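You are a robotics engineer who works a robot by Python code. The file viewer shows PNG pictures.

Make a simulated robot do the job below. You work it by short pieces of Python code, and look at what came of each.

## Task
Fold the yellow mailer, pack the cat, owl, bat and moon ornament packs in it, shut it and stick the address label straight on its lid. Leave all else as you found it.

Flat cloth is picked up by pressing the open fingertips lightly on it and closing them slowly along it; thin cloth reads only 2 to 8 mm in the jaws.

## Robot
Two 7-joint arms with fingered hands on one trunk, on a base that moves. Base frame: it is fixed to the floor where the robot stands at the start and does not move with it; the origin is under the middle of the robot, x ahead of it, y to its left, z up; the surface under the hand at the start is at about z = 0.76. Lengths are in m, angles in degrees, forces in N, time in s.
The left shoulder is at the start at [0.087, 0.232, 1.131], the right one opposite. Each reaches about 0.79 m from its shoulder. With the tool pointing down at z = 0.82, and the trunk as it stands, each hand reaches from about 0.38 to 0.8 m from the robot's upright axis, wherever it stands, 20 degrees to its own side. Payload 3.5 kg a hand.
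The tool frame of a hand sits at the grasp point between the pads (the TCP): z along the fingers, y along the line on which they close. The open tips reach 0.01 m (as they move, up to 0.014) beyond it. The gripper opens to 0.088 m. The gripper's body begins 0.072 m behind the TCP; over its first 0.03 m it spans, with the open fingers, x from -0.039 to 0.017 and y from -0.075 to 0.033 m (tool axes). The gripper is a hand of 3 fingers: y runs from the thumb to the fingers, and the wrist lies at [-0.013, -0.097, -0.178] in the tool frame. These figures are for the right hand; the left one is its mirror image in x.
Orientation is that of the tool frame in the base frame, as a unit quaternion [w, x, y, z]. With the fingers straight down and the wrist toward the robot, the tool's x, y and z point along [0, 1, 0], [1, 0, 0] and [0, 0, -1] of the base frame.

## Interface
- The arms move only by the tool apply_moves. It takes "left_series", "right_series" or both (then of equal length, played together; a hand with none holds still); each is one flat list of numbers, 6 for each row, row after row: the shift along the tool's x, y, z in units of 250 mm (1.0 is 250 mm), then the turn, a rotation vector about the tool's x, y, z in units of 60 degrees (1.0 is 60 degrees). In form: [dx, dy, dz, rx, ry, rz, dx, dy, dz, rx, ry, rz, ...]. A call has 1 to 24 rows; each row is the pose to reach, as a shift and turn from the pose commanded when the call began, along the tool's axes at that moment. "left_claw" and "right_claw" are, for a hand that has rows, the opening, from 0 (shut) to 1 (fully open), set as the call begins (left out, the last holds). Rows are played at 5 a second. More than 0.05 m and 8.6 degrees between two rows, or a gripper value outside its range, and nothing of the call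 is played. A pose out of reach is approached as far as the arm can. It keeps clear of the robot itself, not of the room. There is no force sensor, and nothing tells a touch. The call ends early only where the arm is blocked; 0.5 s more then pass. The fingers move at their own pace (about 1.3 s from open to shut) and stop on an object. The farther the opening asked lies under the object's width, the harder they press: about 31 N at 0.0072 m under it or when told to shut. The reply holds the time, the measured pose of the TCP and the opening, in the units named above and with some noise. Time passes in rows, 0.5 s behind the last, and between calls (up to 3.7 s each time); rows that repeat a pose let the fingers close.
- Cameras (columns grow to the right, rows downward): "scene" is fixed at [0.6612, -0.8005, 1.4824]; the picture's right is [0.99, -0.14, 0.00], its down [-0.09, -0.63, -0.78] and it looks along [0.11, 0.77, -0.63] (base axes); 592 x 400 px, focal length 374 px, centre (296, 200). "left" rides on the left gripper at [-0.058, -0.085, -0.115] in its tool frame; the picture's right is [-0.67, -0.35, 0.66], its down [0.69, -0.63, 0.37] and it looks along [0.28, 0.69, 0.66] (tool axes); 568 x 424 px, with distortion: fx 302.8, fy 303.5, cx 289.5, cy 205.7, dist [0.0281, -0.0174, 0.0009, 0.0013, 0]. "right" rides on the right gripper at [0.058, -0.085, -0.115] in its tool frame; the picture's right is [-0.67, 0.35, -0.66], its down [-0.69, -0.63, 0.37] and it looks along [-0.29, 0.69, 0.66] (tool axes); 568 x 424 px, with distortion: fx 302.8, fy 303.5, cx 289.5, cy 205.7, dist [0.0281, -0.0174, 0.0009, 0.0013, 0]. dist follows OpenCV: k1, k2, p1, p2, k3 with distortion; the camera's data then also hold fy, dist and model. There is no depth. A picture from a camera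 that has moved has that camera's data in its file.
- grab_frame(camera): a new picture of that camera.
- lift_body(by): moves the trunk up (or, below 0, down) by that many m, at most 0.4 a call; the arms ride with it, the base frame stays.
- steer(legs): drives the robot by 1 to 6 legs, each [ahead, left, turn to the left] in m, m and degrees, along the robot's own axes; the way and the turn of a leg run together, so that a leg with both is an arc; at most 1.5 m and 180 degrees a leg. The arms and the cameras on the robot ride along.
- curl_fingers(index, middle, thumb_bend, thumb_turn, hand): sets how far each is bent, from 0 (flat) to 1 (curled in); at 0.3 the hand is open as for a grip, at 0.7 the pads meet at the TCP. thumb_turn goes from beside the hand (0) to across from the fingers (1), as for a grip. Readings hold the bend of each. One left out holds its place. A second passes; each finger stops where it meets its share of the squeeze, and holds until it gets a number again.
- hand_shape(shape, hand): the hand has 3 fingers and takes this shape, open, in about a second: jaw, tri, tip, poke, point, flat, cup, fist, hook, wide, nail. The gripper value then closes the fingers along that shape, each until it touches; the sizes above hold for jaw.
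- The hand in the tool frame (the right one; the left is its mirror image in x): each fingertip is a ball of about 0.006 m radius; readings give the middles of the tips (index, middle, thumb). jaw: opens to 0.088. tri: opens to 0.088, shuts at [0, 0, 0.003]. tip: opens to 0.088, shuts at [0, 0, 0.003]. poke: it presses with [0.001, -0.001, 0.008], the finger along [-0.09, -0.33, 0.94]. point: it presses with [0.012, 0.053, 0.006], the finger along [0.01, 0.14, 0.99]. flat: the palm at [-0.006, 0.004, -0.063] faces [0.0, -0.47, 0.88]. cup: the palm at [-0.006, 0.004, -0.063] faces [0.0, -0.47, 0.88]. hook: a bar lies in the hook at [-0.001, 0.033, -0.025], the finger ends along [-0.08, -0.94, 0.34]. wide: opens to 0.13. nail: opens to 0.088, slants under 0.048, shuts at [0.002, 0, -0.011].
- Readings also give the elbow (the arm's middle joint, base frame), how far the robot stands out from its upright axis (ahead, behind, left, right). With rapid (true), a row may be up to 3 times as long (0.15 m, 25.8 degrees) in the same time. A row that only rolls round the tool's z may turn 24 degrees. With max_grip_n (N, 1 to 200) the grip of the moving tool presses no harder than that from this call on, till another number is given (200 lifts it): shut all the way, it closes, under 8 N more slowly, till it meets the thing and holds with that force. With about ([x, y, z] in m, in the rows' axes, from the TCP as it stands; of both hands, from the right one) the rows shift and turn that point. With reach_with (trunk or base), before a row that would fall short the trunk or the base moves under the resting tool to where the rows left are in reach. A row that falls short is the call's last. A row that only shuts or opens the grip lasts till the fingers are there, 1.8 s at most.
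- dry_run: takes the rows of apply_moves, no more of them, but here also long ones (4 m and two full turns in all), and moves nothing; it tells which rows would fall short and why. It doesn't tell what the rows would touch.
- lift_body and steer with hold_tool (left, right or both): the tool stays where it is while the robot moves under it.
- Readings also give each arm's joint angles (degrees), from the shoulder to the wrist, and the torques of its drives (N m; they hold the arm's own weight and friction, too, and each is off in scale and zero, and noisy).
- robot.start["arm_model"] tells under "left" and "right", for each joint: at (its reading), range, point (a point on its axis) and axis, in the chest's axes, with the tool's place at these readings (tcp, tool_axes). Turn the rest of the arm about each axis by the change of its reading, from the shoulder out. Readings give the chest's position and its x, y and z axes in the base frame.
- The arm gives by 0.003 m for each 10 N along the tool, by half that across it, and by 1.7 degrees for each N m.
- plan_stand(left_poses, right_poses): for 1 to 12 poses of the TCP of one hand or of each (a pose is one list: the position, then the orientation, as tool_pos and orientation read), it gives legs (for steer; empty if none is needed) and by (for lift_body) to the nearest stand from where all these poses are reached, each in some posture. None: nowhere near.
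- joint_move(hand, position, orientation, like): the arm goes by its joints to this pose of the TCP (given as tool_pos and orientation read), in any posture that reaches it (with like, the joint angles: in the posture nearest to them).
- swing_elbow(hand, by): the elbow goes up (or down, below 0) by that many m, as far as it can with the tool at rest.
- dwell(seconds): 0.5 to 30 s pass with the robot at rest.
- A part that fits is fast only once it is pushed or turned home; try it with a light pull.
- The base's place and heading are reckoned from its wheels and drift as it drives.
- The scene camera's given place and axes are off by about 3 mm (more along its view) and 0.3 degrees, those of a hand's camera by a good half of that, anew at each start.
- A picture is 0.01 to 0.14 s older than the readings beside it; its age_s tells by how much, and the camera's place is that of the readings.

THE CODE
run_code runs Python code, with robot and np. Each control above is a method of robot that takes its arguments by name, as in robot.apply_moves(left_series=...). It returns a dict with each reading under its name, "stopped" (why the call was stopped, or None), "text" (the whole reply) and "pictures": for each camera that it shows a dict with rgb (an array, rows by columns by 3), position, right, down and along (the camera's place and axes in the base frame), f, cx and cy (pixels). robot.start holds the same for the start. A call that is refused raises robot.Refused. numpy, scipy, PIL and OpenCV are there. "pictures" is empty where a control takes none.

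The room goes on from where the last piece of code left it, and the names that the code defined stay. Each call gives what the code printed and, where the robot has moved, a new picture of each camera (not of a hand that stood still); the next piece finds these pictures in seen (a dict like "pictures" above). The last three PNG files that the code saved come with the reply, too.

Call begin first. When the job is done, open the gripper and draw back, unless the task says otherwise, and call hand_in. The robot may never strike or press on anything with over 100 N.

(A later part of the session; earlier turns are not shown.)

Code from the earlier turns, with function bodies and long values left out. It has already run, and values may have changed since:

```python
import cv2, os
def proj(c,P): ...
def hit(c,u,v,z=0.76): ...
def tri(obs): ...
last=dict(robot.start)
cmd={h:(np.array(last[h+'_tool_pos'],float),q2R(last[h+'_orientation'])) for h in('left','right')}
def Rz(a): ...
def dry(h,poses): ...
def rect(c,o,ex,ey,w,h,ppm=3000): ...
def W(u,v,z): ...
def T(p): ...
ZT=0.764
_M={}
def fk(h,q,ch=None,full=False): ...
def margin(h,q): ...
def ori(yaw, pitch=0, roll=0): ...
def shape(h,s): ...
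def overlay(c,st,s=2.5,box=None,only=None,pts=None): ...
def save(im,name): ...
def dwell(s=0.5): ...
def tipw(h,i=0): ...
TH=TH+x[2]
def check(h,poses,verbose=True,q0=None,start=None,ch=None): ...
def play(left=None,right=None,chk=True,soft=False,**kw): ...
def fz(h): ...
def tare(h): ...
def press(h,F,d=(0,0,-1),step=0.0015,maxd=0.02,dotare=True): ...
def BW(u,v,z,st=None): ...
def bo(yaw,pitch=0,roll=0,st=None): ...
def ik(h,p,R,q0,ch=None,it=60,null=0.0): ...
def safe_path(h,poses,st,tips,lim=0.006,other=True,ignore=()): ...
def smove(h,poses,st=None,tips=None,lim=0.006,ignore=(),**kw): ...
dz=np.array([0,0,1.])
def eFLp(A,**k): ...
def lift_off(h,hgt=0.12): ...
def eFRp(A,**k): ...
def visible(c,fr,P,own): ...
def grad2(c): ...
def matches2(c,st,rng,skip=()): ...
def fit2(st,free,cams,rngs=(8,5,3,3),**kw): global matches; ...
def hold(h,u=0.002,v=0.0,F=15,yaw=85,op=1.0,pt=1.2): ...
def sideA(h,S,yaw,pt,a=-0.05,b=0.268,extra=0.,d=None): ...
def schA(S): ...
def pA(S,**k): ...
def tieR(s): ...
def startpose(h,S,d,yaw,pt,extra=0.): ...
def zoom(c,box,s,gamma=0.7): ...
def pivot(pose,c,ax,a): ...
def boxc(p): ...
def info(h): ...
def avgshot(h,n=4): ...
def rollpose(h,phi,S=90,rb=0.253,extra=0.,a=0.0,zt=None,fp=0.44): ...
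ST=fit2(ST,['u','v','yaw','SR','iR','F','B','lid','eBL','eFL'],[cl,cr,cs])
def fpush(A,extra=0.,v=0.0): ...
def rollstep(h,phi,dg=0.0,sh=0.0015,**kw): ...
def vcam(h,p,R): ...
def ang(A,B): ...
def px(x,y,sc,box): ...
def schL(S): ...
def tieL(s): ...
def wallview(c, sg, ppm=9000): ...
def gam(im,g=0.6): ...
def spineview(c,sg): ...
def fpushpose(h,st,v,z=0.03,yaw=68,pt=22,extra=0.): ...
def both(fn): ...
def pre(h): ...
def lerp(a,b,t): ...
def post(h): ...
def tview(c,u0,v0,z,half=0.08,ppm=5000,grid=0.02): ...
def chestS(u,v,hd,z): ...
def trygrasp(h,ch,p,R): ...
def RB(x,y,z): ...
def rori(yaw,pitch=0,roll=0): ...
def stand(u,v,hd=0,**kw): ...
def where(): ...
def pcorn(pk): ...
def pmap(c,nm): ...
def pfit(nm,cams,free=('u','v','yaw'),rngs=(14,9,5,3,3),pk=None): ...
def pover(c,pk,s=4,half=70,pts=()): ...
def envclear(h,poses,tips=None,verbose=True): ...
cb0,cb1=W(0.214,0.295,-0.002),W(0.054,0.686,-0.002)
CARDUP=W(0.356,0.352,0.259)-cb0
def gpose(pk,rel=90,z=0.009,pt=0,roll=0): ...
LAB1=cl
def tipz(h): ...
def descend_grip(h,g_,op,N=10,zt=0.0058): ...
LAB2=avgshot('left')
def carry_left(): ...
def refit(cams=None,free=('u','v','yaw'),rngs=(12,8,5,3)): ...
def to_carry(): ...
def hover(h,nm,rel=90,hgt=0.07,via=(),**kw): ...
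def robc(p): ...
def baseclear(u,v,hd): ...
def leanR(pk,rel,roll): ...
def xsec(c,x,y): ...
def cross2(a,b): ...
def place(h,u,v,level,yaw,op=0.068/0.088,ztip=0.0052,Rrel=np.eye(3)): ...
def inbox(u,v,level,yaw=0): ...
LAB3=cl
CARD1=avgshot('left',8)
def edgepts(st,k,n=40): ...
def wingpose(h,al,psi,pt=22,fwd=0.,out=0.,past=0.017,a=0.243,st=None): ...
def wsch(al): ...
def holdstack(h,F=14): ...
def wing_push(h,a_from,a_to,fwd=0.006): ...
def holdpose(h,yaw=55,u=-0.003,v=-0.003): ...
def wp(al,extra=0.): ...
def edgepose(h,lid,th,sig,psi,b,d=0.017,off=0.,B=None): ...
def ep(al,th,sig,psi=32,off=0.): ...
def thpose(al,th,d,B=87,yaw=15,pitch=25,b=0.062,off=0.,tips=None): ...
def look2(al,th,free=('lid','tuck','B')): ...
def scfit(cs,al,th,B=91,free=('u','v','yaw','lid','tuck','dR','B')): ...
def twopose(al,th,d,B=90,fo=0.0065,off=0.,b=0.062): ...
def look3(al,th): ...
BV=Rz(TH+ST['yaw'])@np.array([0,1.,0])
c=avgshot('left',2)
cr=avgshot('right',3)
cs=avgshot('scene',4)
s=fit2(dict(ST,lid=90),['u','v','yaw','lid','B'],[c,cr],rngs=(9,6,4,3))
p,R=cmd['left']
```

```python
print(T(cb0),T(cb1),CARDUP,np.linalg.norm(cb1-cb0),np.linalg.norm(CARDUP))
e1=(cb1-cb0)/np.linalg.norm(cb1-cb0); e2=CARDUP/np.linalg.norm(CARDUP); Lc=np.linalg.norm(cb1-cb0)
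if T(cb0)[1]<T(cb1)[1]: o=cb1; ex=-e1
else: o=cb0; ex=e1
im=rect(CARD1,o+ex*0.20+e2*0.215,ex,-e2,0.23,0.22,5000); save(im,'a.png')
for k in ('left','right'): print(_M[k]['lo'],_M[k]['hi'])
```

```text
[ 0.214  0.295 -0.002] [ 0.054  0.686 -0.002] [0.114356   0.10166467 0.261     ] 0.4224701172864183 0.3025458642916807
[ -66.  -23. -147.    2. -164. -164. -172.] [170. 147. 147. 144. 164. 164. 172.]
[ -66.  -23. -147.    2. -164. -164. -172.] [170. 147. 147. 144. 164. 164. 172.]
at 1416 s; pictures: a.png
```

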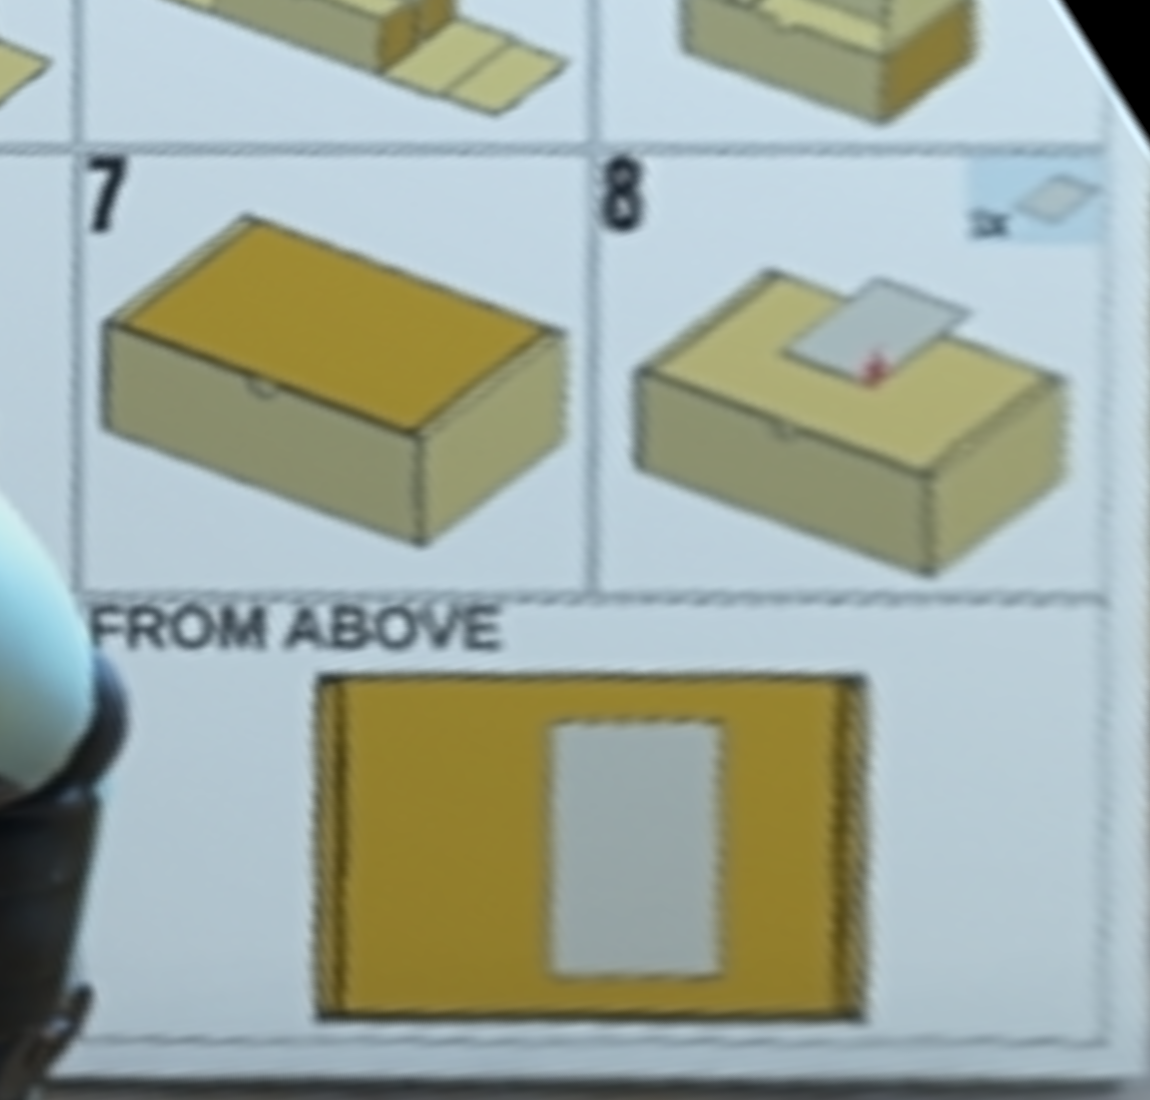

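```python
tg=W(0.183,0.857,0.073)
for su,sv,hd,cz in ((-0.50,0.40,0,1.148),(-0.47,0.42,0,1.148),(-0.47,0.42,0,1.11),(-0.50,0.42,0,1.11),(-0.50,0.45,5,1.11)):
    ch=chestS(su,sv,hd,cz); print('stand',su,sv,hd,cz,'baseclear %.3f'%baseclear(su,sv,hd))
    for name,R in (('down60 y0',ori(0,60)),('down60 y15',ori(15,60)),('down65 y10',ori(10,65)),('up',ori(15,90,180)),('up-',ori(15,110,-180))):
        best=None
        for q0 in ([40,15,-10,60,20,-30,10],[40,15,-10,60,-90,-30,10],[40,15,-10,60,100,-30,-80],[40,15,-10,60,0,40,150],[40,15,-10,60,0,40,-150],[40,15,-10,60,-90,-40,-90]):
            q,e=ik('left',tg,R,np.array(q0,float),ch,it=60,null=0.15)
            if e<0.002:
                m=margin('left',q); el=T(fk('left',q,ch,True)[2][3])
                if best is None or m>best[0]: best=(round(m),q.round(),el.round(2))
        print('  ',name,best)
print(last['left_joint angles'],last['stands out'])
```

```text
stand -0.5 0.4 0 1.148 baseclear 0.097
   down60 y0 (44, array([ 35.,  41., -18.,  46.,  22.,  31.,  10.]), array([-0.28,  0.81,  0.19]))
   down60 y15 (53, array([ 31.,  33.,  -9.,  55.,  61.,  25., -38.]), array([-0.29,  0.78,  0.16]))
   down65 y10 (45, array([ 35.,  39., -23.,  47.,  51.,  38., -22.]), array([-0.28,  0.8 ,  0.18]))
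   up (66, array([ 59.,  62., -74.,  68.,  31., -35., -89.]), array([-0.23,  0.85,  0.3 ]))
   up- (47, array([  72.,   61.,  -85.,   59., -117.,   43.,   32.]), array([-0.2 ,  0.84,  0.34]))
stand -0.47 0.42 0 1.148 baseclear 0.067
   down60 y0 (59, array([ 29.,  48., -29.,  61.,  56.,  32., -15.]), array([-0.28,  0.86,  0.19]))
   down60 y15 (51, array([ 24.,  28.,  -1.,  68.,  68.,  20., -50.]), array([-0.3 ,  0.79,  0.13]))
   down65 y10 (60, array([ 26.,  37., -16.,  62.,  57.,  34., -32.]), array([-0.29,  0.82,  0.16]))
   up (65, array([ 42.,  60., -49.,  79.,  30., -47., -98.]), array([-0.24,  0.89,  0.26]))
   up- (58, array([  64.,   65.,  -73.,   73.,   73.,  -51., -114.]), array([-0.2 ,  0.88,  0.33]))
stand -0.47 0.42 0 1.11 baseclear 0.067
   down60 y0 (70, array([ 24.,  50., -18.,  74.,  65.,  22., -23.]), array([-0.3 ,  0.87,  0.15]))
   down60 y15 (49, array([ 22.,  26.,   6.,  80.,  98.,  13., -81.]), array([-0.3 ,  0.79,  0.08]))
   down65 y10 (59, array([ 22.,  36.,  -5.,  75.,  66.,  23., -42.]), array([-0.3 ,  0.83,  0.11]))
   up (56, array([  34.,   55.,  -25.,   88.,   36.,  -59., -113.]), array([-0.26,  0.88,  0.19]))
   up- (60, array([  65.,   71.,  -67.,   82.,   75.,  -58., -112.]), array([-0.2 ,  0.9 ,  0.31]))
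stand -0.5 0.42 0 1.11 baseclear 0.097
   down60 y0 (63, array([ 32.,  50., -24.,  65.,  62.,  25., -18.]), array([-0.29,  0.87,  0.16]))
   down60 y15 (50, array([ 28.,  27.,   5.,  72., -87., -14., 118.]), array([-0.3 ,  0.78,  0.09]))
   down65 y10 (60, array([ 29.,  37.,  -9.,  66.,  63.,  26., -37.]), array([-0.3 ,  0.82,  0.12]))
   up (64, array([  49.,   63.,  -49.,   80.,   37.,  -49., -101.]), array([-0.25,  0.89,  0.24]))
   up- (54, array([  68.,   66.,  -67.,   72.,   78.,  -58., -118.]), array([-0.21,  0.88,  0.3 ]))
stand -0.5 0.45 5 1.11 baseclear 0.094
   down60 y0 (62, array([ 38.,  42., -26.,  64.,  64.,  21., -25.]), array([-0.3 ,  0.88,  0.15]))
   down60 y15 (45, array([ 34.,  22.,  -1.,  69., -85., -16., 114.]), array([-0.3 ,  0.8 ,  0.09]))
   down65 y10 (52, array([ 35.,  29., -12.,  64.,  62.,  24., -42.]), array([-0.3 ,  0.83,  0.11]))
   up (67, array([ 66.,  58., -71.,  77.,  37., -49., -89.]), array([-0.23,  0.9 ,  0.27]))
   up- (57, array([  73.,   56.,  -70.,   68.,   76.,  -61., -115.]), array([-0.21,  0.89,  0.29]))
[27.9, 63.0, -20.9, 129.1, 63.1, -69.5, 52.1] [0.542, 0.26, 0.568, 0.474]
at 1416 s; pictures: none, as the robot has not moved
```

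```python
WR=np.array([0.013,-0.097,-0.178])
def atw(w,R): return (w-R@WR,R)
w0=cmd['left'][0]+cmd['left'][1]@WR; x0,y0,h0=last['robot x, y, heading']; print(Rz(-h0)@(w0-[x0,y0,ZT]))
w=RB(0.40,0.29,0.25)
path=[atw(w,rori(0,45,0)),atw(w,rori(5,55,-60)),atw(w,rori(10,72,-120)),atw(w,rori(15,90,-179))]
ok,q=check('left',path); safe_path('left',path,ST,'jaw',0.03); envclear('left',path,'jaw'); print([T(p).round(3) for p,R in path])
print(dry('left',path))
```

```text
[0.36009191 0.28016154 0.31682935]
check left min margin 1 at [ 36. -22.  39. 115.  -1. -70. 156.] max err 0.0398 end [ 41. -22.  48. 115.   8. -82. 171.]
env left {'wall': 0.532, 'card': 0.232, 'disp': 0.459, 'elbow': 0.403} [ 41. -22.  48. 115.   8. -82. 171.]
[array([-0.009,  0.267,  0.193]), array([-0.001,  0.272,  0.25 ]), array([-0.017,  0.353,  0.243]), array([-0.038,  0.34 ,  0.153])]
every row is in reach
left fingertips at the last pose, as now bent (base frame): [[0.534, 0.024, 0.868], [0.543, 0.013, 0.867], [0.537, 0.018, 0.967]]
at 1418 s; pictures: scene
```

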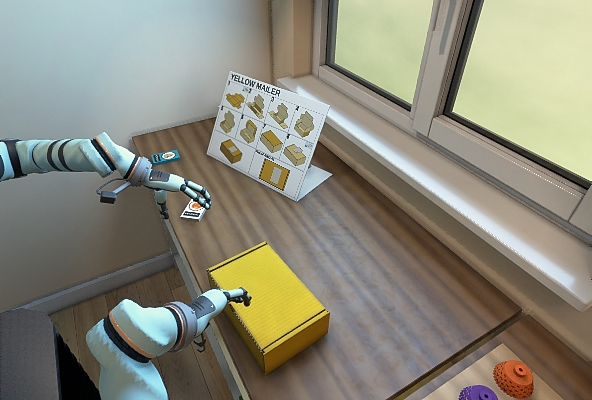

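```python
w=RB(0.41,0.29,0.26)
path=[atw(w,rori(0,25,0)),atw(w,rori(0,30,45)),atw(w,rori(5,45,90)),atw(w,rori(10,65,135)),atw(w,rori(15,90,180))]
q=np.array(last['left_joint angles']); st0=cmd['left']
for po in path:
    ok,q=check('left',[po],q0=q,start=st0); st0=po; print(T(po[0]).round(3),T(fk('left',q,None,True)[2][3]).round(2))
safe_path('left',path,ST,'jaw',0.03); envclear('left',path,'jaw')
print(dry('left',path))
```

```text
check left min margin 19 at [ 27.  60. -21. 125.  55. -69.  55.] max err 0.0000 end [ 27.  48. -19. 112.  33. -68.  63.]
[-0.03   0.267  0.14 ] [-0.43  0.42  0.19]
check left min margin 31 at [ 30.  53. -23. 113.  26. -74.  56.] max err 0.0000 end [ 31.  58. -29. 113.  15. -76.  47.]
[-0.023  0.346  0.176] [-0.42  0.45  0.23]
check left min margin 31 at [ 37.  63. -38. 113.   4. -76.  32.] max err 0.0000 end [ 40.  67. -43. 113.  -2. -73.  24.]
[-0.008  0.355  0.247] [-0.41  0.46  0.29]
check left min margin 30 at [ 53.  74. -62. 114.   2. -62. -16.] max err 0.0000 end [ 53.  74. -62. 114.   2. -62. -16.]
[0.004 0.316 0.242] [-0.39  0.47  0.34]
check left min margin 29 at [ 61.  78. -72. 115.  24. -64. -45.] max err 0.0000 end [ 65.  76. -77. 114.  40. -72. -64.]
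[-0.027  0.339  0.163] [-0.38  0.47  0.37]
env left {'wall': 0.551, 'card': 0.229, 'disp': 0.49, 'elbow': 0.391} [ 68.  77. -81. 114.  40. -71. -62.]
every row is in reach
left fingertips at the last pose, as now bent (base frame): [[0.544, 0.025, 0.877], [0.553, 0.015, 0.877], [0.546, 0.021, 0.977]]
at 1421 s; pictures: scene
```

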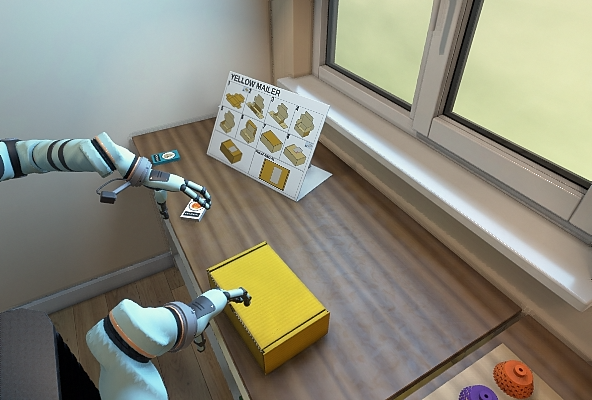

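```python
play(left=path,step=0.025,dang=7); print(last['left_joint angles'],last['stands out'],T(last['left_elbow']) if 'left_elbow' in last else [k for k in last])
```

```text
left T [-0.0279  0.342   0.1628] err mm [-0.7  3.5 -0.2] ang 0.2 gap 0.0807 J [68, 78, -82, 116, 40, -71, -62]
[68.5, 78.0, -81.6, 115.7, 39.5, -71.1, -61.6] [0.592, 0.26, 0.566, 0.473] [-0.37723411  0.46821156  0.3823    ]
at 1431 s; pictures: scene, left
```

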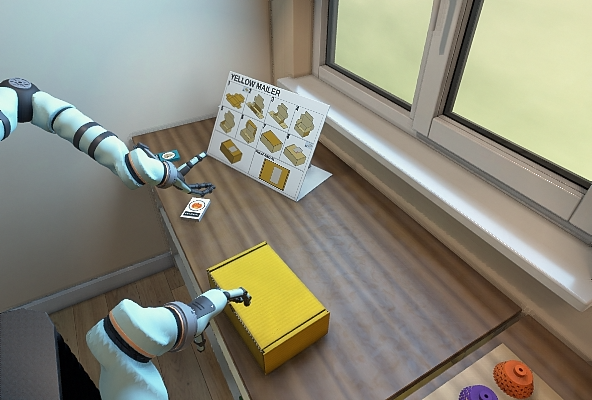

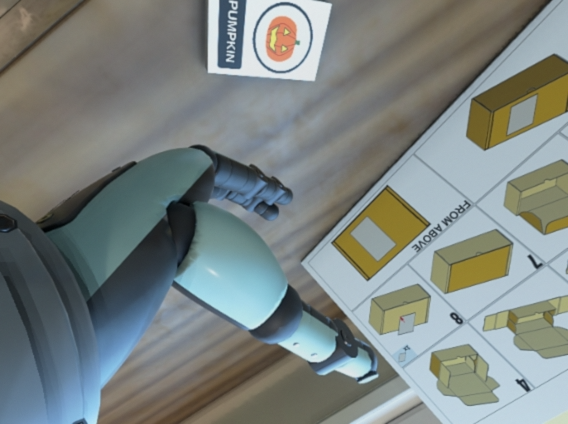

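```python
play(left=[cmd['left']],lc=0.4,quiet=True,max_grip_n=10)
stand(-0.595,0.27,0); print(where())
path=[(W(-0.02,0.72,0.16),ori(18,90,180)),(W(0.03,0.80,0.15),ori(20,90,180))]
ok,q=check('left',path); w=envclear('left',path)
if ok and min(w.values())>0.03:
    play(left=path,step=0.025); print(last['stands out'],T(last['left_elbow']))
    L1=avgshot('left',4); save(zoom(L1,(0,0,568,424),2.5),'a.png')
```

```text
None [0.0355, -0.2304, 19.2] [0.593, 0.263, 0.565, 0.474]
[-0.593  0.276 -0.567]
check left min margin 31 at [ 66.  81. -81. 113.  38. -66. -64.] max err 0.0000 end [ 62.  83. -79.  87.  39. -38. -84.]
env left {'wall': 0.106, 'card': 0.105, 'disp': 0.138, 'elbow': 0.08} [ 65.  83. -83.  87.  38. -37. -82.]
  left T [0.0316 0.8    0.1492] err mm [ 1.6  0.  -0.8] ang 0.4 gap 0.0342 J [66, 84, -84, 88, 37, -37, -81]
[0.636, 0.263, 0.575, 0.473] [-0.37945519  0.77812362  0.3913    ]
at 1439 s; pictures: scene, right, left, a.png
```

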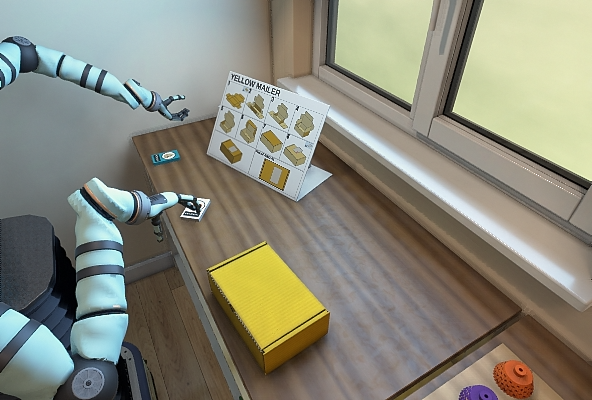

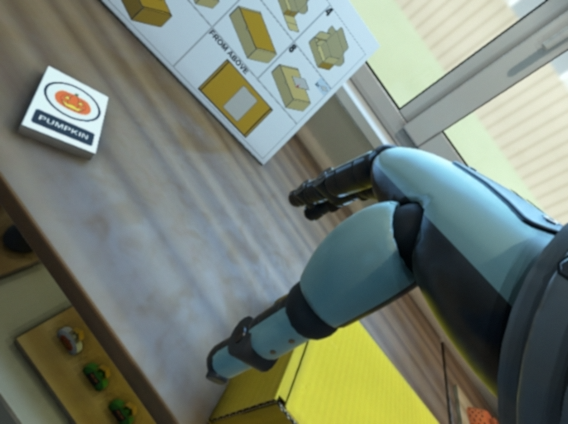

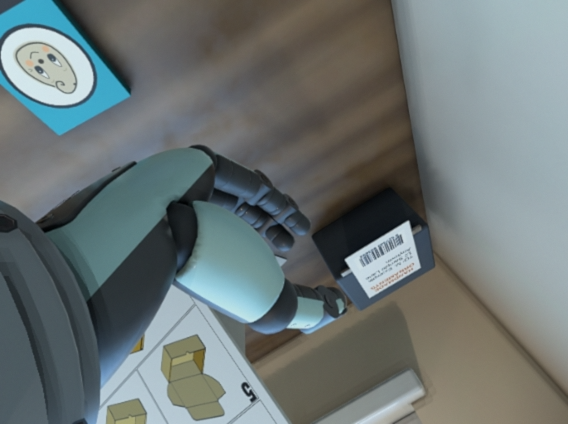

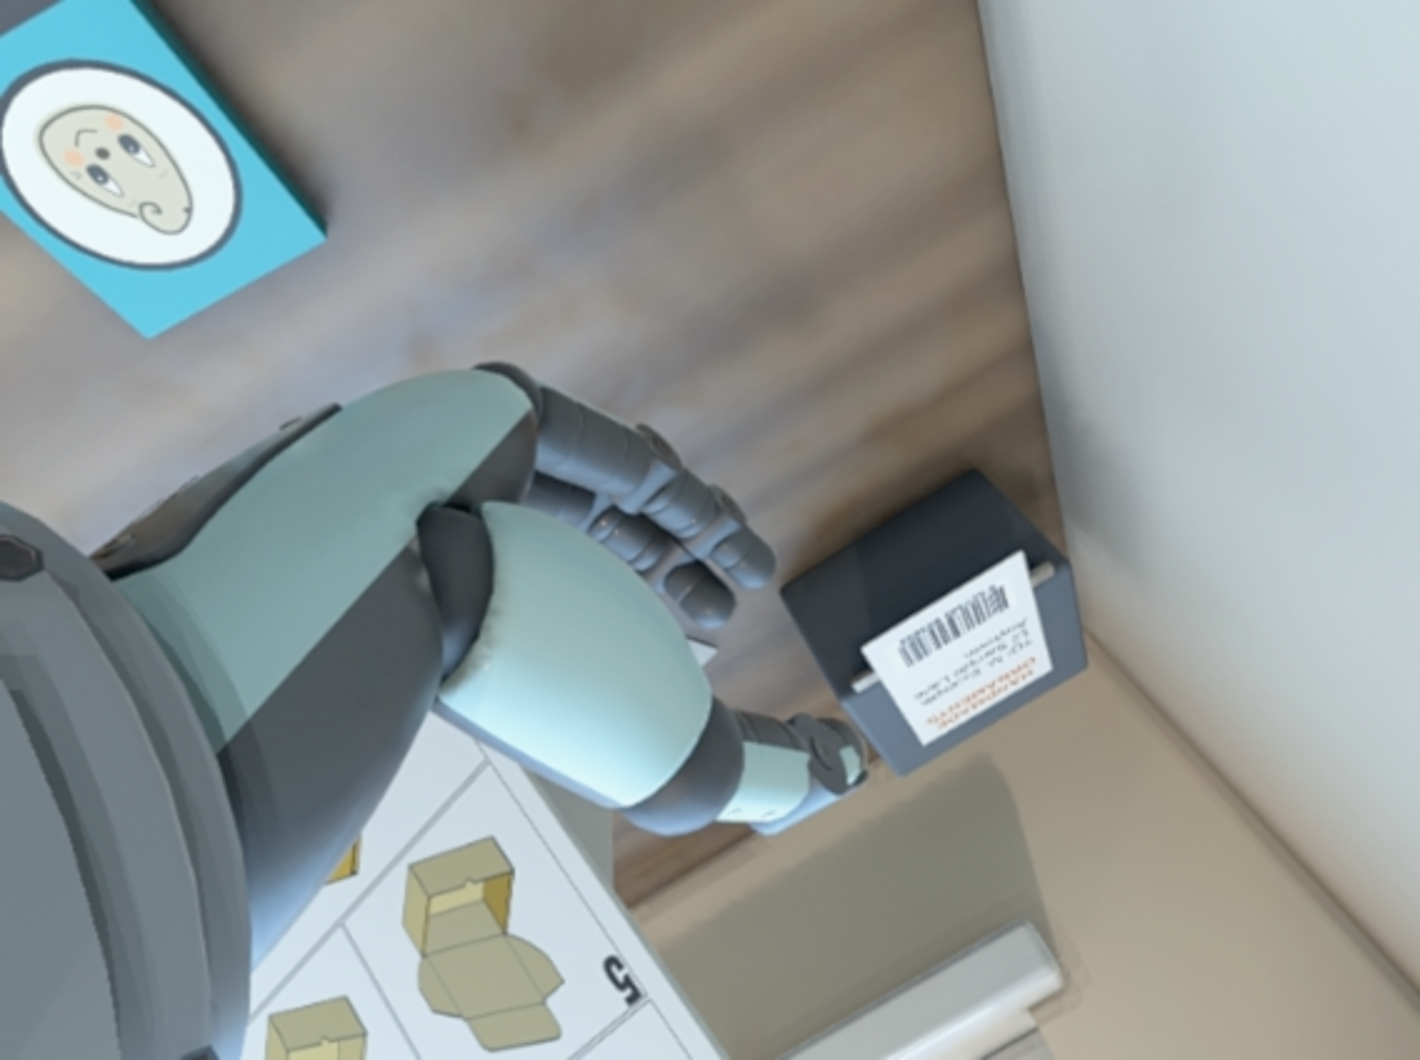

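```python
def subc(c,xy,win=4):
    g=cv2.cvtColor(np.asarray(c['rgb']).astype(np.uint8),cv2.COLOR_RGB2GRAY); p=np.array(xy,np.float32).reshape(-1,1,2)
    cv2.cornerSubPix(g,p,(win,win),(-1,-1),(3,40,0.01)); return p.reshape(-1,2)
def quadfit(c,xy,rng=3.5,skip=(),sign=1,t0=0.12,t1=0.88):
    """refine a bright quad by its four edges; returns corners"""
    g=np.asarray(c['rgb']).astype(np.float32); g=g[...,2]*0.6+g[...,1]*0.2+g[...,0]*0.2; P=np.array(xy,float); cen=P.mean(0); L=[]
    from scipy.ndimage import map_coordinates
    for i in range(4):
        a,b=P[i],P[(i+1)%4]; d=(b-a)/np.linalg.norm(b-a); n=np.array([-d[1],d[0]]); n*=np.sign(n@(a-cen)); Q=[]
        for t in np.linspace(t0,t1,25):
            o=a+(b-a)*t; s_=np.arange(-rng,rng+.01,0.1); v=map_coordinates(g,[o[1]+s_*n[1],o[0]+s_*n[0]],order=3,mode='nearest',prefilter=False); dv_=-np.gradient(v)*sign; k=np.argmax(dv_)
            if 3<k<len(s_)-4 and dv_[k]>0.8: Q.append(o+s_[k]*n)
        if len(Q)<5 or i in skip: Q=[a,b]
        vx,vy,x0,y0=cv2.fitLine(np.array(Q,np.float32),cv2.DIST_HUBER,0.3,0.01,0.01).ravel(); L.append(np.cross([x0,y0,1],[x0+vx,y0+vy,1]))
    C=np.array([np.cross(L[i-1],L[i]) for i in range(4)]); return C[:,:2]/C[:,2:]
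k1=quadfit(L1,(np.array([[1022,550],[862,647],[923,745],[1053,674]])+.5)/2.5-.5); print(k1)
for z in (0.066,0.073,0.080):
    P=np.array([T(hit(L1,*k,ZT+z)) for k in k1]); print(z,P[:,:2].round(4).tolist(),[round(np.linalg.norm(P[i]-P[(i+1)%4]),4) for i in range(4)])
path=[(W(0.055,0.82,0.085),ori(20,90,180))]
ok,q=check('left',path); w=envclear('left',path)
```

```text
[[408.31513386 219.56095428]
 [343.61423119 258.79737913]
 [369.03172617 297.82402887]
 [420.41233805 267.38894859]]
0.066 [[0.1835, 0.8962], [0.1853, 0.8179], [0.3038, 0.8213], [0.302, 0.8996]] [np.float64(0.0784), np.float64(0.1185), np.float64(0.0783), np.float64(0.1186)]
0.073 [[0.1716, 0.8927], [0.1734, 0.8176], [0.2869, 0.8209], [0.2852, 0.8959]] [np.float64(0.0751), np.float64(0.1136), np.float64(0.0751), np.float64(0.1136)]
0.08 [[0.1597, 0.8892], [0.1614, 0.8174], [0.27, 0.8205], [0.2684, 0.8923]] [np.float64(0.0718), np.float64(0.1086), np.float64(0.0718), np.float64(0.1087)]
check left min margin 64 at [ 62.  77. -83.  78.  34. -33. -82.] max err 0.0000 end [ 60.  71. -82.  68.  31. -27. -83.]
env left {'wall': 0.087, 'card': 0.105, 'disp': 0.103, 'elbow': 0.092} [ 60.  71. -83.  68.  30. -27. -82.]
at 1439 s; pictures: none, as the robot has not moved
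```

```python
play(left=[(W(0.0,0.785,0.15),ori(20,90,180))],quiet=True); print(last['stands out'],T(last['left_elbow']))
print(baseclear(-0.47,0.325,0))
stand(-0.47,0.325,-0.5); print(where(),T(cmd['left'][0]),T(last['left_elbow']))
L2=avgshot('left',4); save(zoom(L2,(0,0,568,424),2.5),'a.png')
```

```text
[0.605, 0.263, 0.585, 0.473] [-0.39704012  0.78773716  0.3967    ]
0.07028749823528763
None [0.1395, -0.147, 19.0] [0.605, 0.25, 0.585, 0.473]
[-0.467  0.319 -0.767] [0.1268735  0.83280954 0.1495    ] [-0.27542275  0.83786055  0.398     ]
at 1442 s; pictures: scene, right, left, a.png
```

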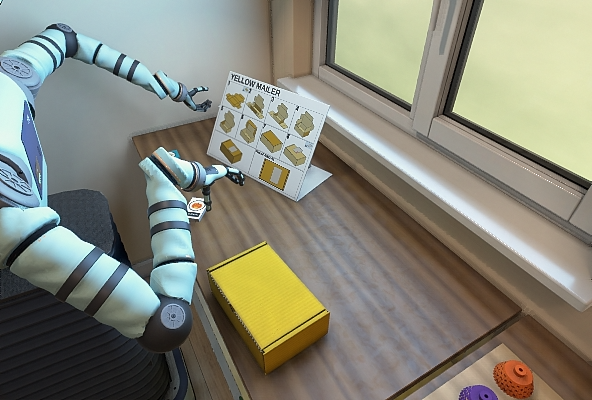

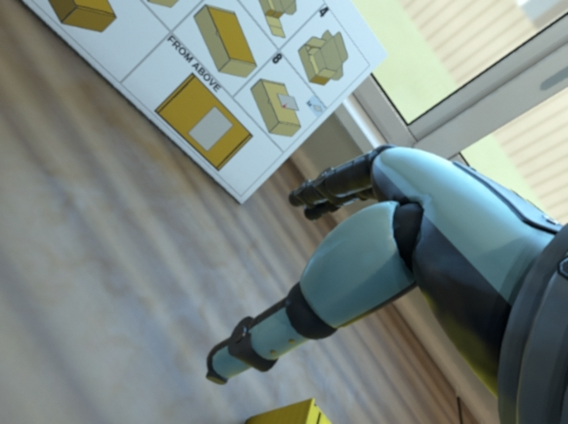

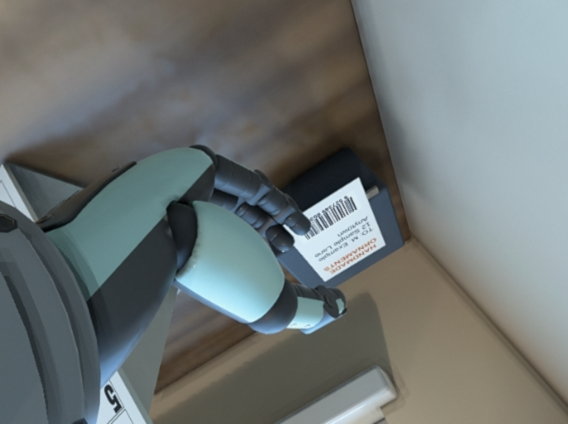

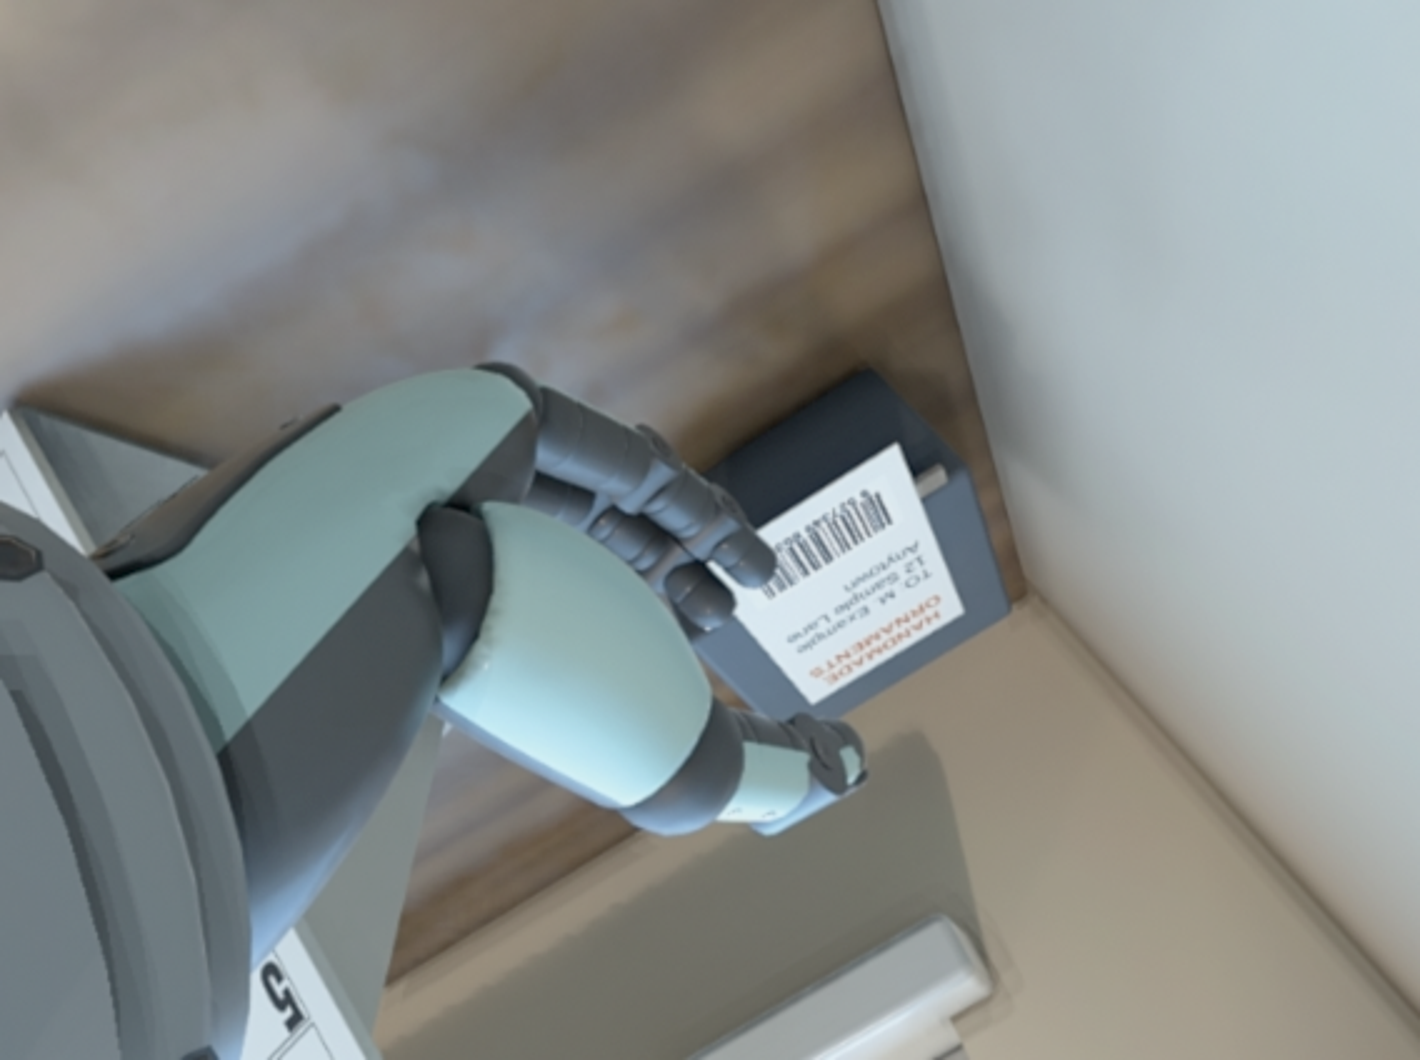

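```python
path=[(W(0.128,0.836,0.11),ori(16,90,180)),(W(0.132,0.838,0.071),ori(14,90,180))]
ok,q=check('left',path); w=envclear('left',path)
play(left=path,step=0.015); dwell(0.8); print(last['stands out'],T(last['left_elbow']))
L3=avgshot('left',4); save(zoom(L3,(0,0,568,424),2.5),'a.png')
```

```text
check left min margin 53 at [ 57.  84. -81.  91.  24. -35. -73.] max err 0.0000 end [ 52.  78. -78.  84.  16. -30. -71.]
env left {'wall': 0.057, 'card': 0.093, 'disp': 0.027, 'elbow': 0.033} [ 52.  79. -79.  84.  15. -30. -71.]
  left T [0.1317 0.8389 0.0717] err mm [-0.3  0.9  0.7] ang 0.1 gap 0.0342 J [53, 79, -80, 85, 15, -31, -70]
[0.609, 0.25, 0.574, 0.473] [-0.26199176  0.8264457   0.3486    ]
at 1444 s; pictures: scene, left, a.png
```

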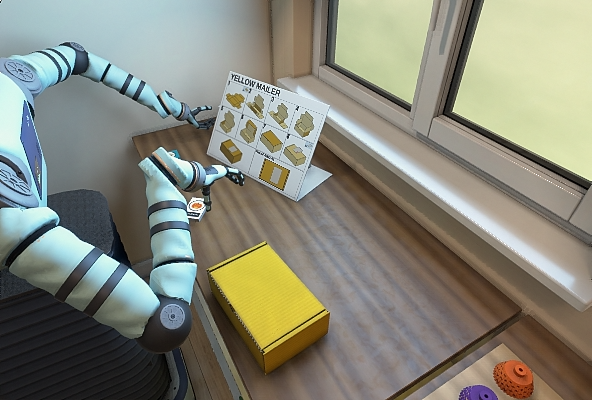

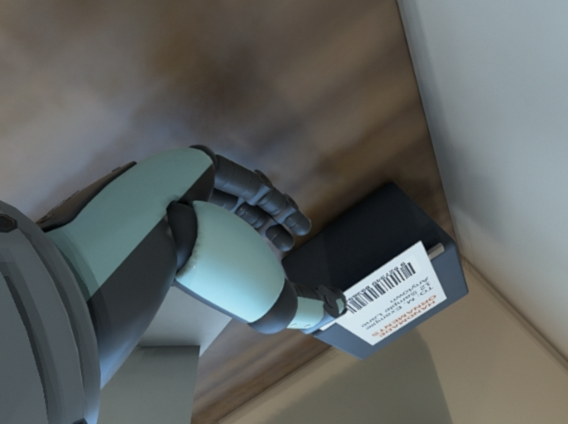

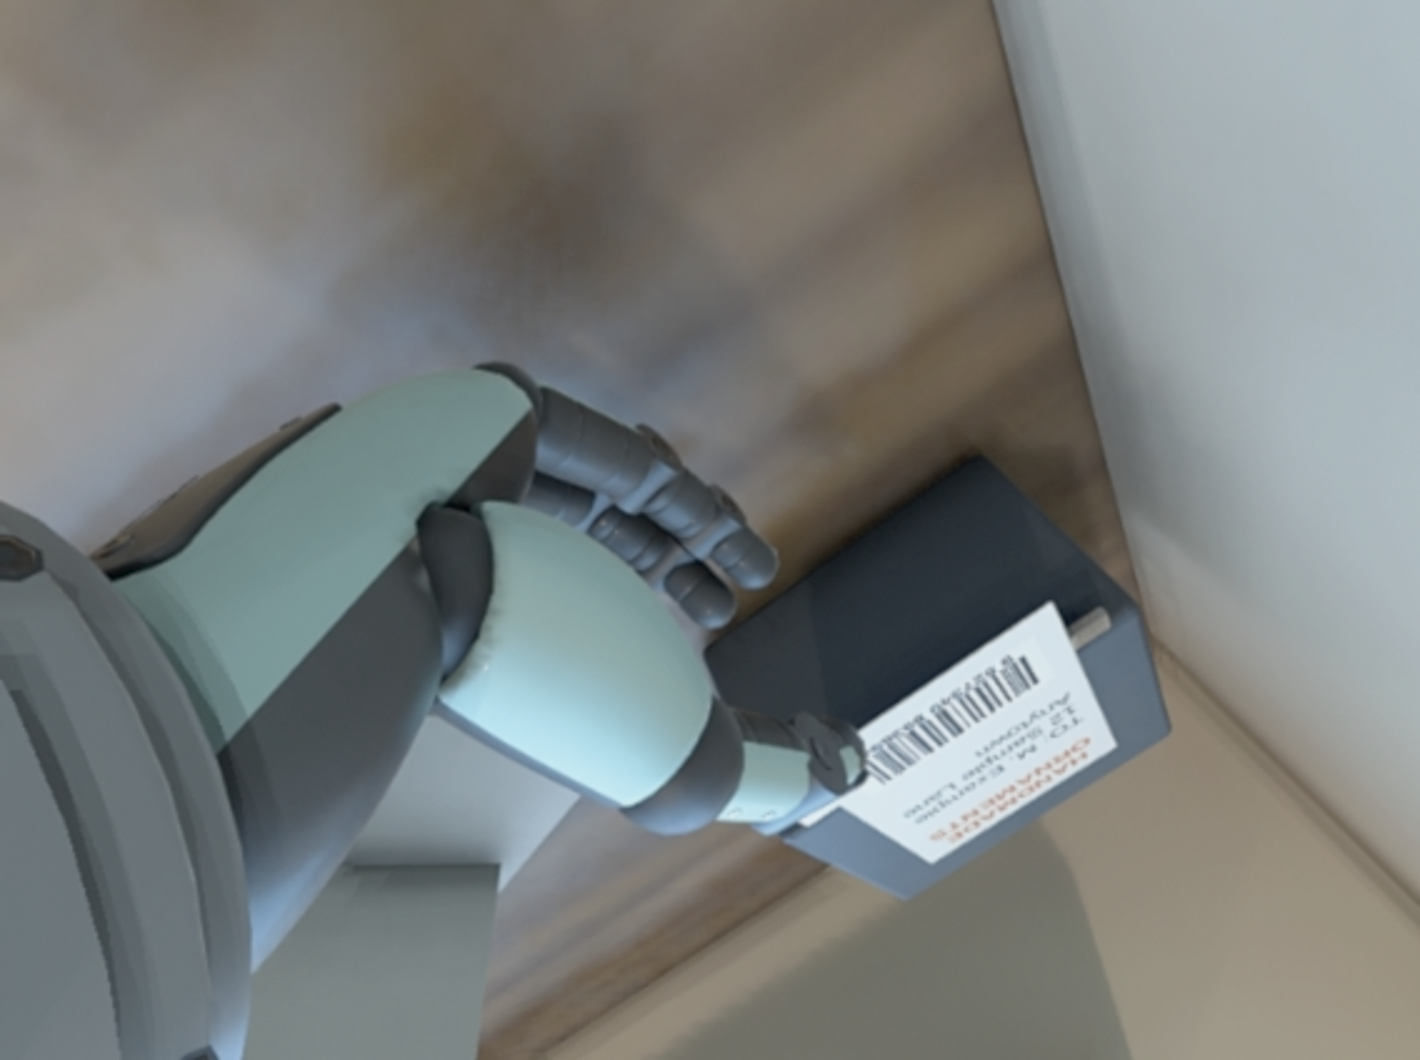

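```python
z2=lambda a:(np.array(a,float)+.5)/2.5-.5
k2=quadfit(L2,z2([[897,442],[700,562],[815,704],[964,614]])); k3=quadfit(L3,z2([[1051,601],[800,768],[932,863],[1116,746]]))
print(k2.round(1).tolist(),k3.round(1).tolist())
PL=[]
for i in range(4):
    p,e=tri([(L2,*k2[i]),(L3,*k3[i])]); PL.append(p); print(T(p).round(4),np.round(e,4))
print([round(np.linalg.norm(PL[i]-PL[(i+1)%4]),4) for i in range(4)])
for a,b,n in (((943,466),(1101,607),'lip left front'),((868,370),(979,455),'foot front left'),((1010,618),(1171,733),'top back left')):
    p,e=tri([(L2,*z2(a)),(L3,*z2(b))]); print(n,T(p).round(4),np.round(e,4))
print(last['left_fingertips'])
```

```text
[[358.3, 176.5], [282.6, 224.3], [322.2, 282.7], [385.3, 244.6]] [[420.3, 239.8], [316.4, 309.8], [372.2, 345.1], [446.4, 298.1]]
[0.1782 0.8935 0.07  ] [0.0003 0.0003]
[0.1738 0.8211 0.0741] [0.0023 0.0023]
[0.2957 0.8193 0.0696] [0.001 0.001]
[0.2921 0.8966 0.0705] [0.0004 0.0004]
[np.float64(0.0726), np.float64(0.122), np.float64(0.0774), np.float64(0.114)]
lip left front [0.2068 0.9072 0.0651] [0.0007 0.0007]
foot front left [ 0.213   0.9143 -0.0037] [0. 0.]
top back left [0.3258 0.918  0.0663] [0.0004 0.0004]
[[-0.0054, 0.0229, 0.0042], [0.0093, 0.0236, 0.003], [0.0004, -0.0236, 0.0033]]
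at 1444 s; pictures: none, as the robot has not moved
```

```python
LB=dict(L=0.115,W=0.076)
def labpts(c0,yaw,z=None):
    Rl=Rz(TH+yaw); return np.array([c0+Rl@np.array([a*LB['L']/2,b*LB['W']/2,0]) for a,b in((-1,1),(-1,-1),(1,-1),(1,1))])
LC=labpts(W(0.2362,0.8570,0.070),1.5)
def drawq(c,P,s=2.5,pts=()):
    im=zoom(c,(0,0,c['rgb'].shape[1],c['rgb'].shape[0]),s).copy()
    for i in range(4):
        uv=(proj(c,np.linspace(P[i],P[(i+1)%4],8))+.5)*s-.5; cv2.polylines(im,[(uv*16).astype(np.int32)],False,(255,0,0),1,cv2.LINE_AA,4)
    for p in pts: cv2.circle(im,tuple(((proj(c,p)[0]+.5)*s-.5).astype(int)),4,(255,0,255),1,cv2.LINE_AA)
    return im
Rg=ori(13.5,90,180); g=(LC[0]+LC[1])/2+0.011*Rz(TH+1.5)@np.array([1.,0,0]); pg=g-Rg@np.array([0.001,0,0.0035]); print(T(pg))
path=[(pg-0.025*Rg[:,2],Rg),(pg,Rg)]
ok,q=check('left',path); w=envclear('left',path)
play(left=path,step=0.006); dwell(0.6); print(last['stands out'])
L4=avgshot('left',3); save(drawq(L4,LC,2.5,[g]+[tipw('left',i) for i in range(3)]),'a.png'); print([T(tipw('left',i)).round(4) for i in range(3)])
```

```text
[0.18607919 0.85593808 0.07      ]
check left min margin 61 at [ 61.  70. -86.  65.  23. -18. -82.] max err 0.0000 end [ 61.  70. -86.  65.  23. -18. -82.]
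env left {'wall': 0.039, 'card': 0.08, 'disp': -0.007, 'elbow': 0.047} [ 61.  70. -87.  65.  23. -18. -81.]
  left T [0.1869 0.8569 0.0699] err mm [ 0.8  1.  -0.1] ang 0.3 gap 0.0342 J [62, 71, -88, 67, 23, -19, -80]
[0.663, 0.25, 0.586, 0.473]
[array([0.1894, 0.8632, 0.0468]), array([0.1917, 0.8487, 0.0461]), array([0.1901, 0.8574, 0.0933])]
at 1447 s; pictures: scene, left, a.png
```

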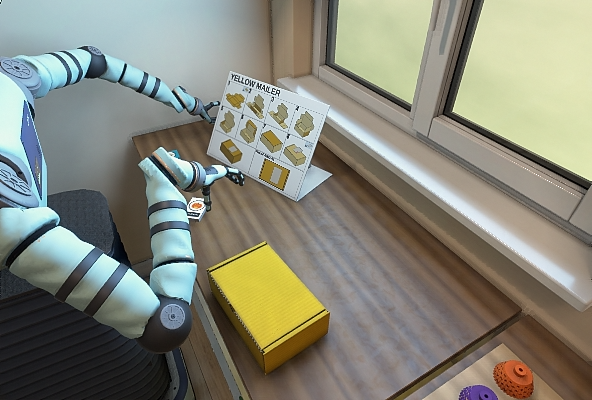

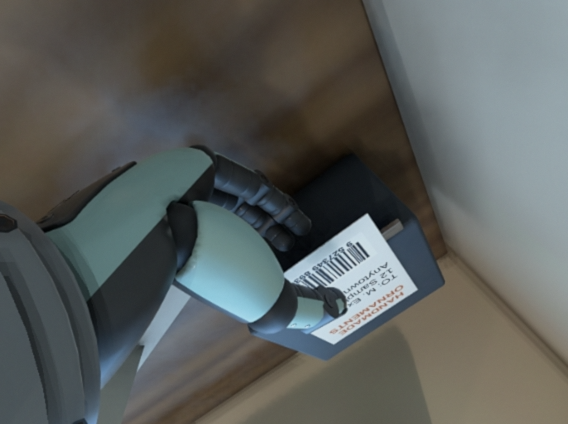

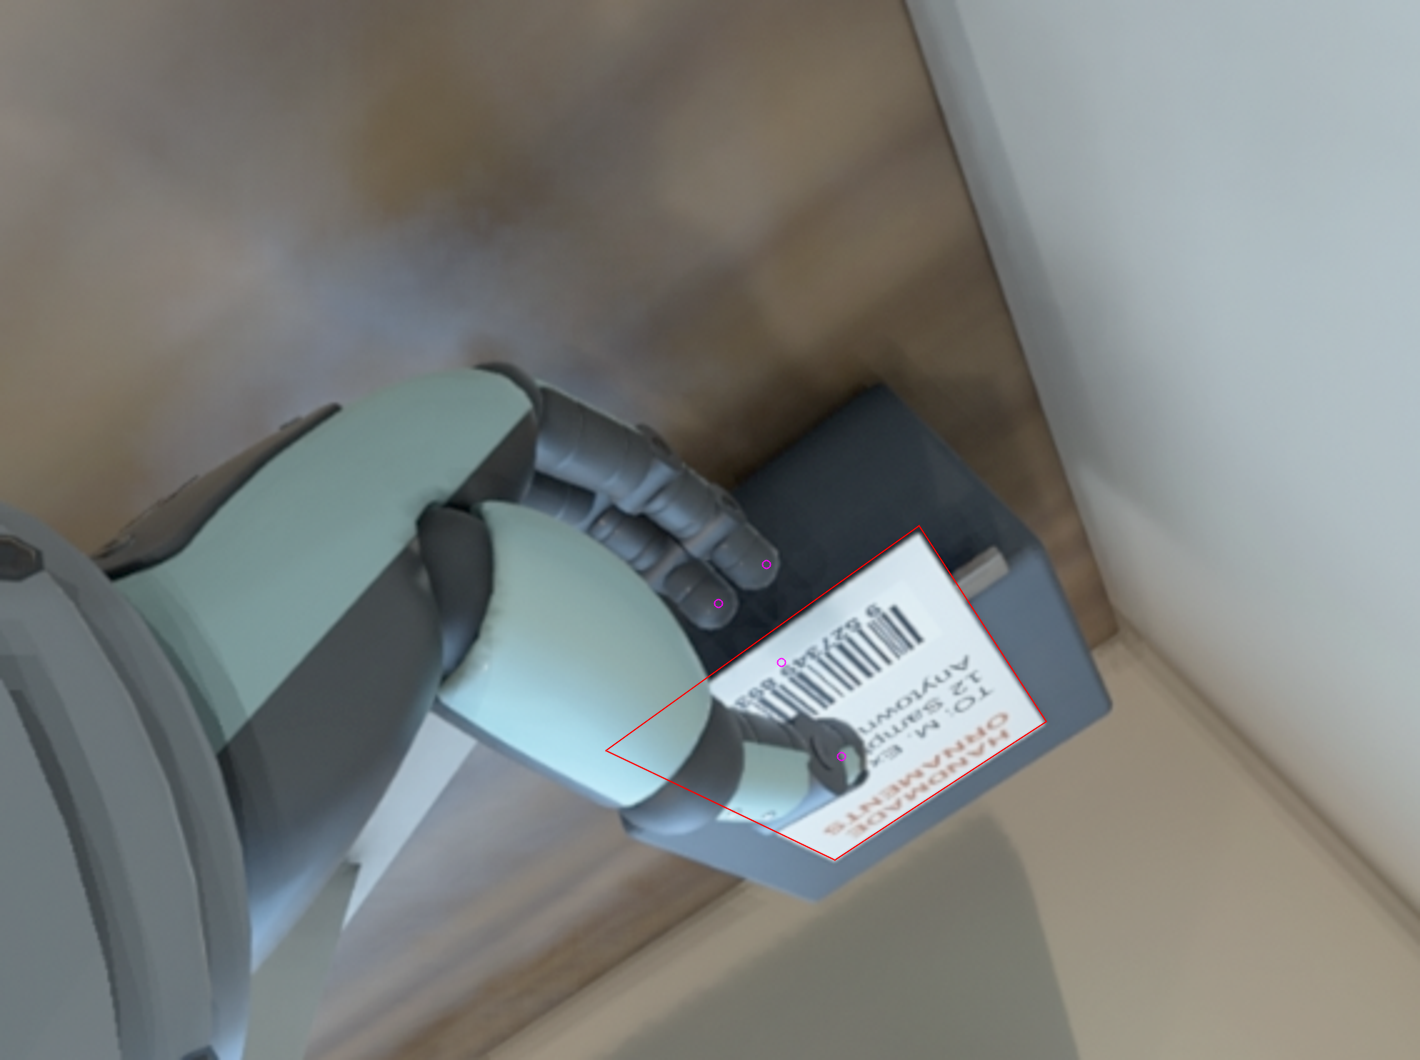

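```python
for o in (0.2,0.09):
    play(left=[cmd['left']],lc=o,quiet=True,max_grip_n=8); dwell(0.5); print(o,last['left_finger_gap'],last['left_fingertips'])
L5=avgshot('left',2)
tare('left')
play(left=[cmd['left']],lc=0.0,quiet=True,max_grip_n=8); dwell(1.2); print(last['left_finger_gap'],last['left_fingertips'],fz('left').round(1))
L6=avgshot('left',3)
save(np.hstack([drawq(L5,LC,3)[450:1150,600:1400],drawq(L6,LC,3)[450:1150,600:1400]]),'a.png')
```

```text
0.2 0.0186 [[-0.0053, 0.0151, 0.003], [0.009, 0.015, 0.003], [0.0003, -0.0162, 0.0019]]
0.09 0.0071 [[-0.005, 0.0101, 0.0032], [0.0088, 0.0096, 0.0035], [-0.0005, -0.0117, 0.0029]]
0.0001 [[-0.0048, 0.0006, 0.0032], [0.0092, 0.0032, 0.0013], [0.0003, -0.0066, 0.0037]] [-2.7 -0.8  1.9]
at 1453 s; pictures: scene, left, a.png
```

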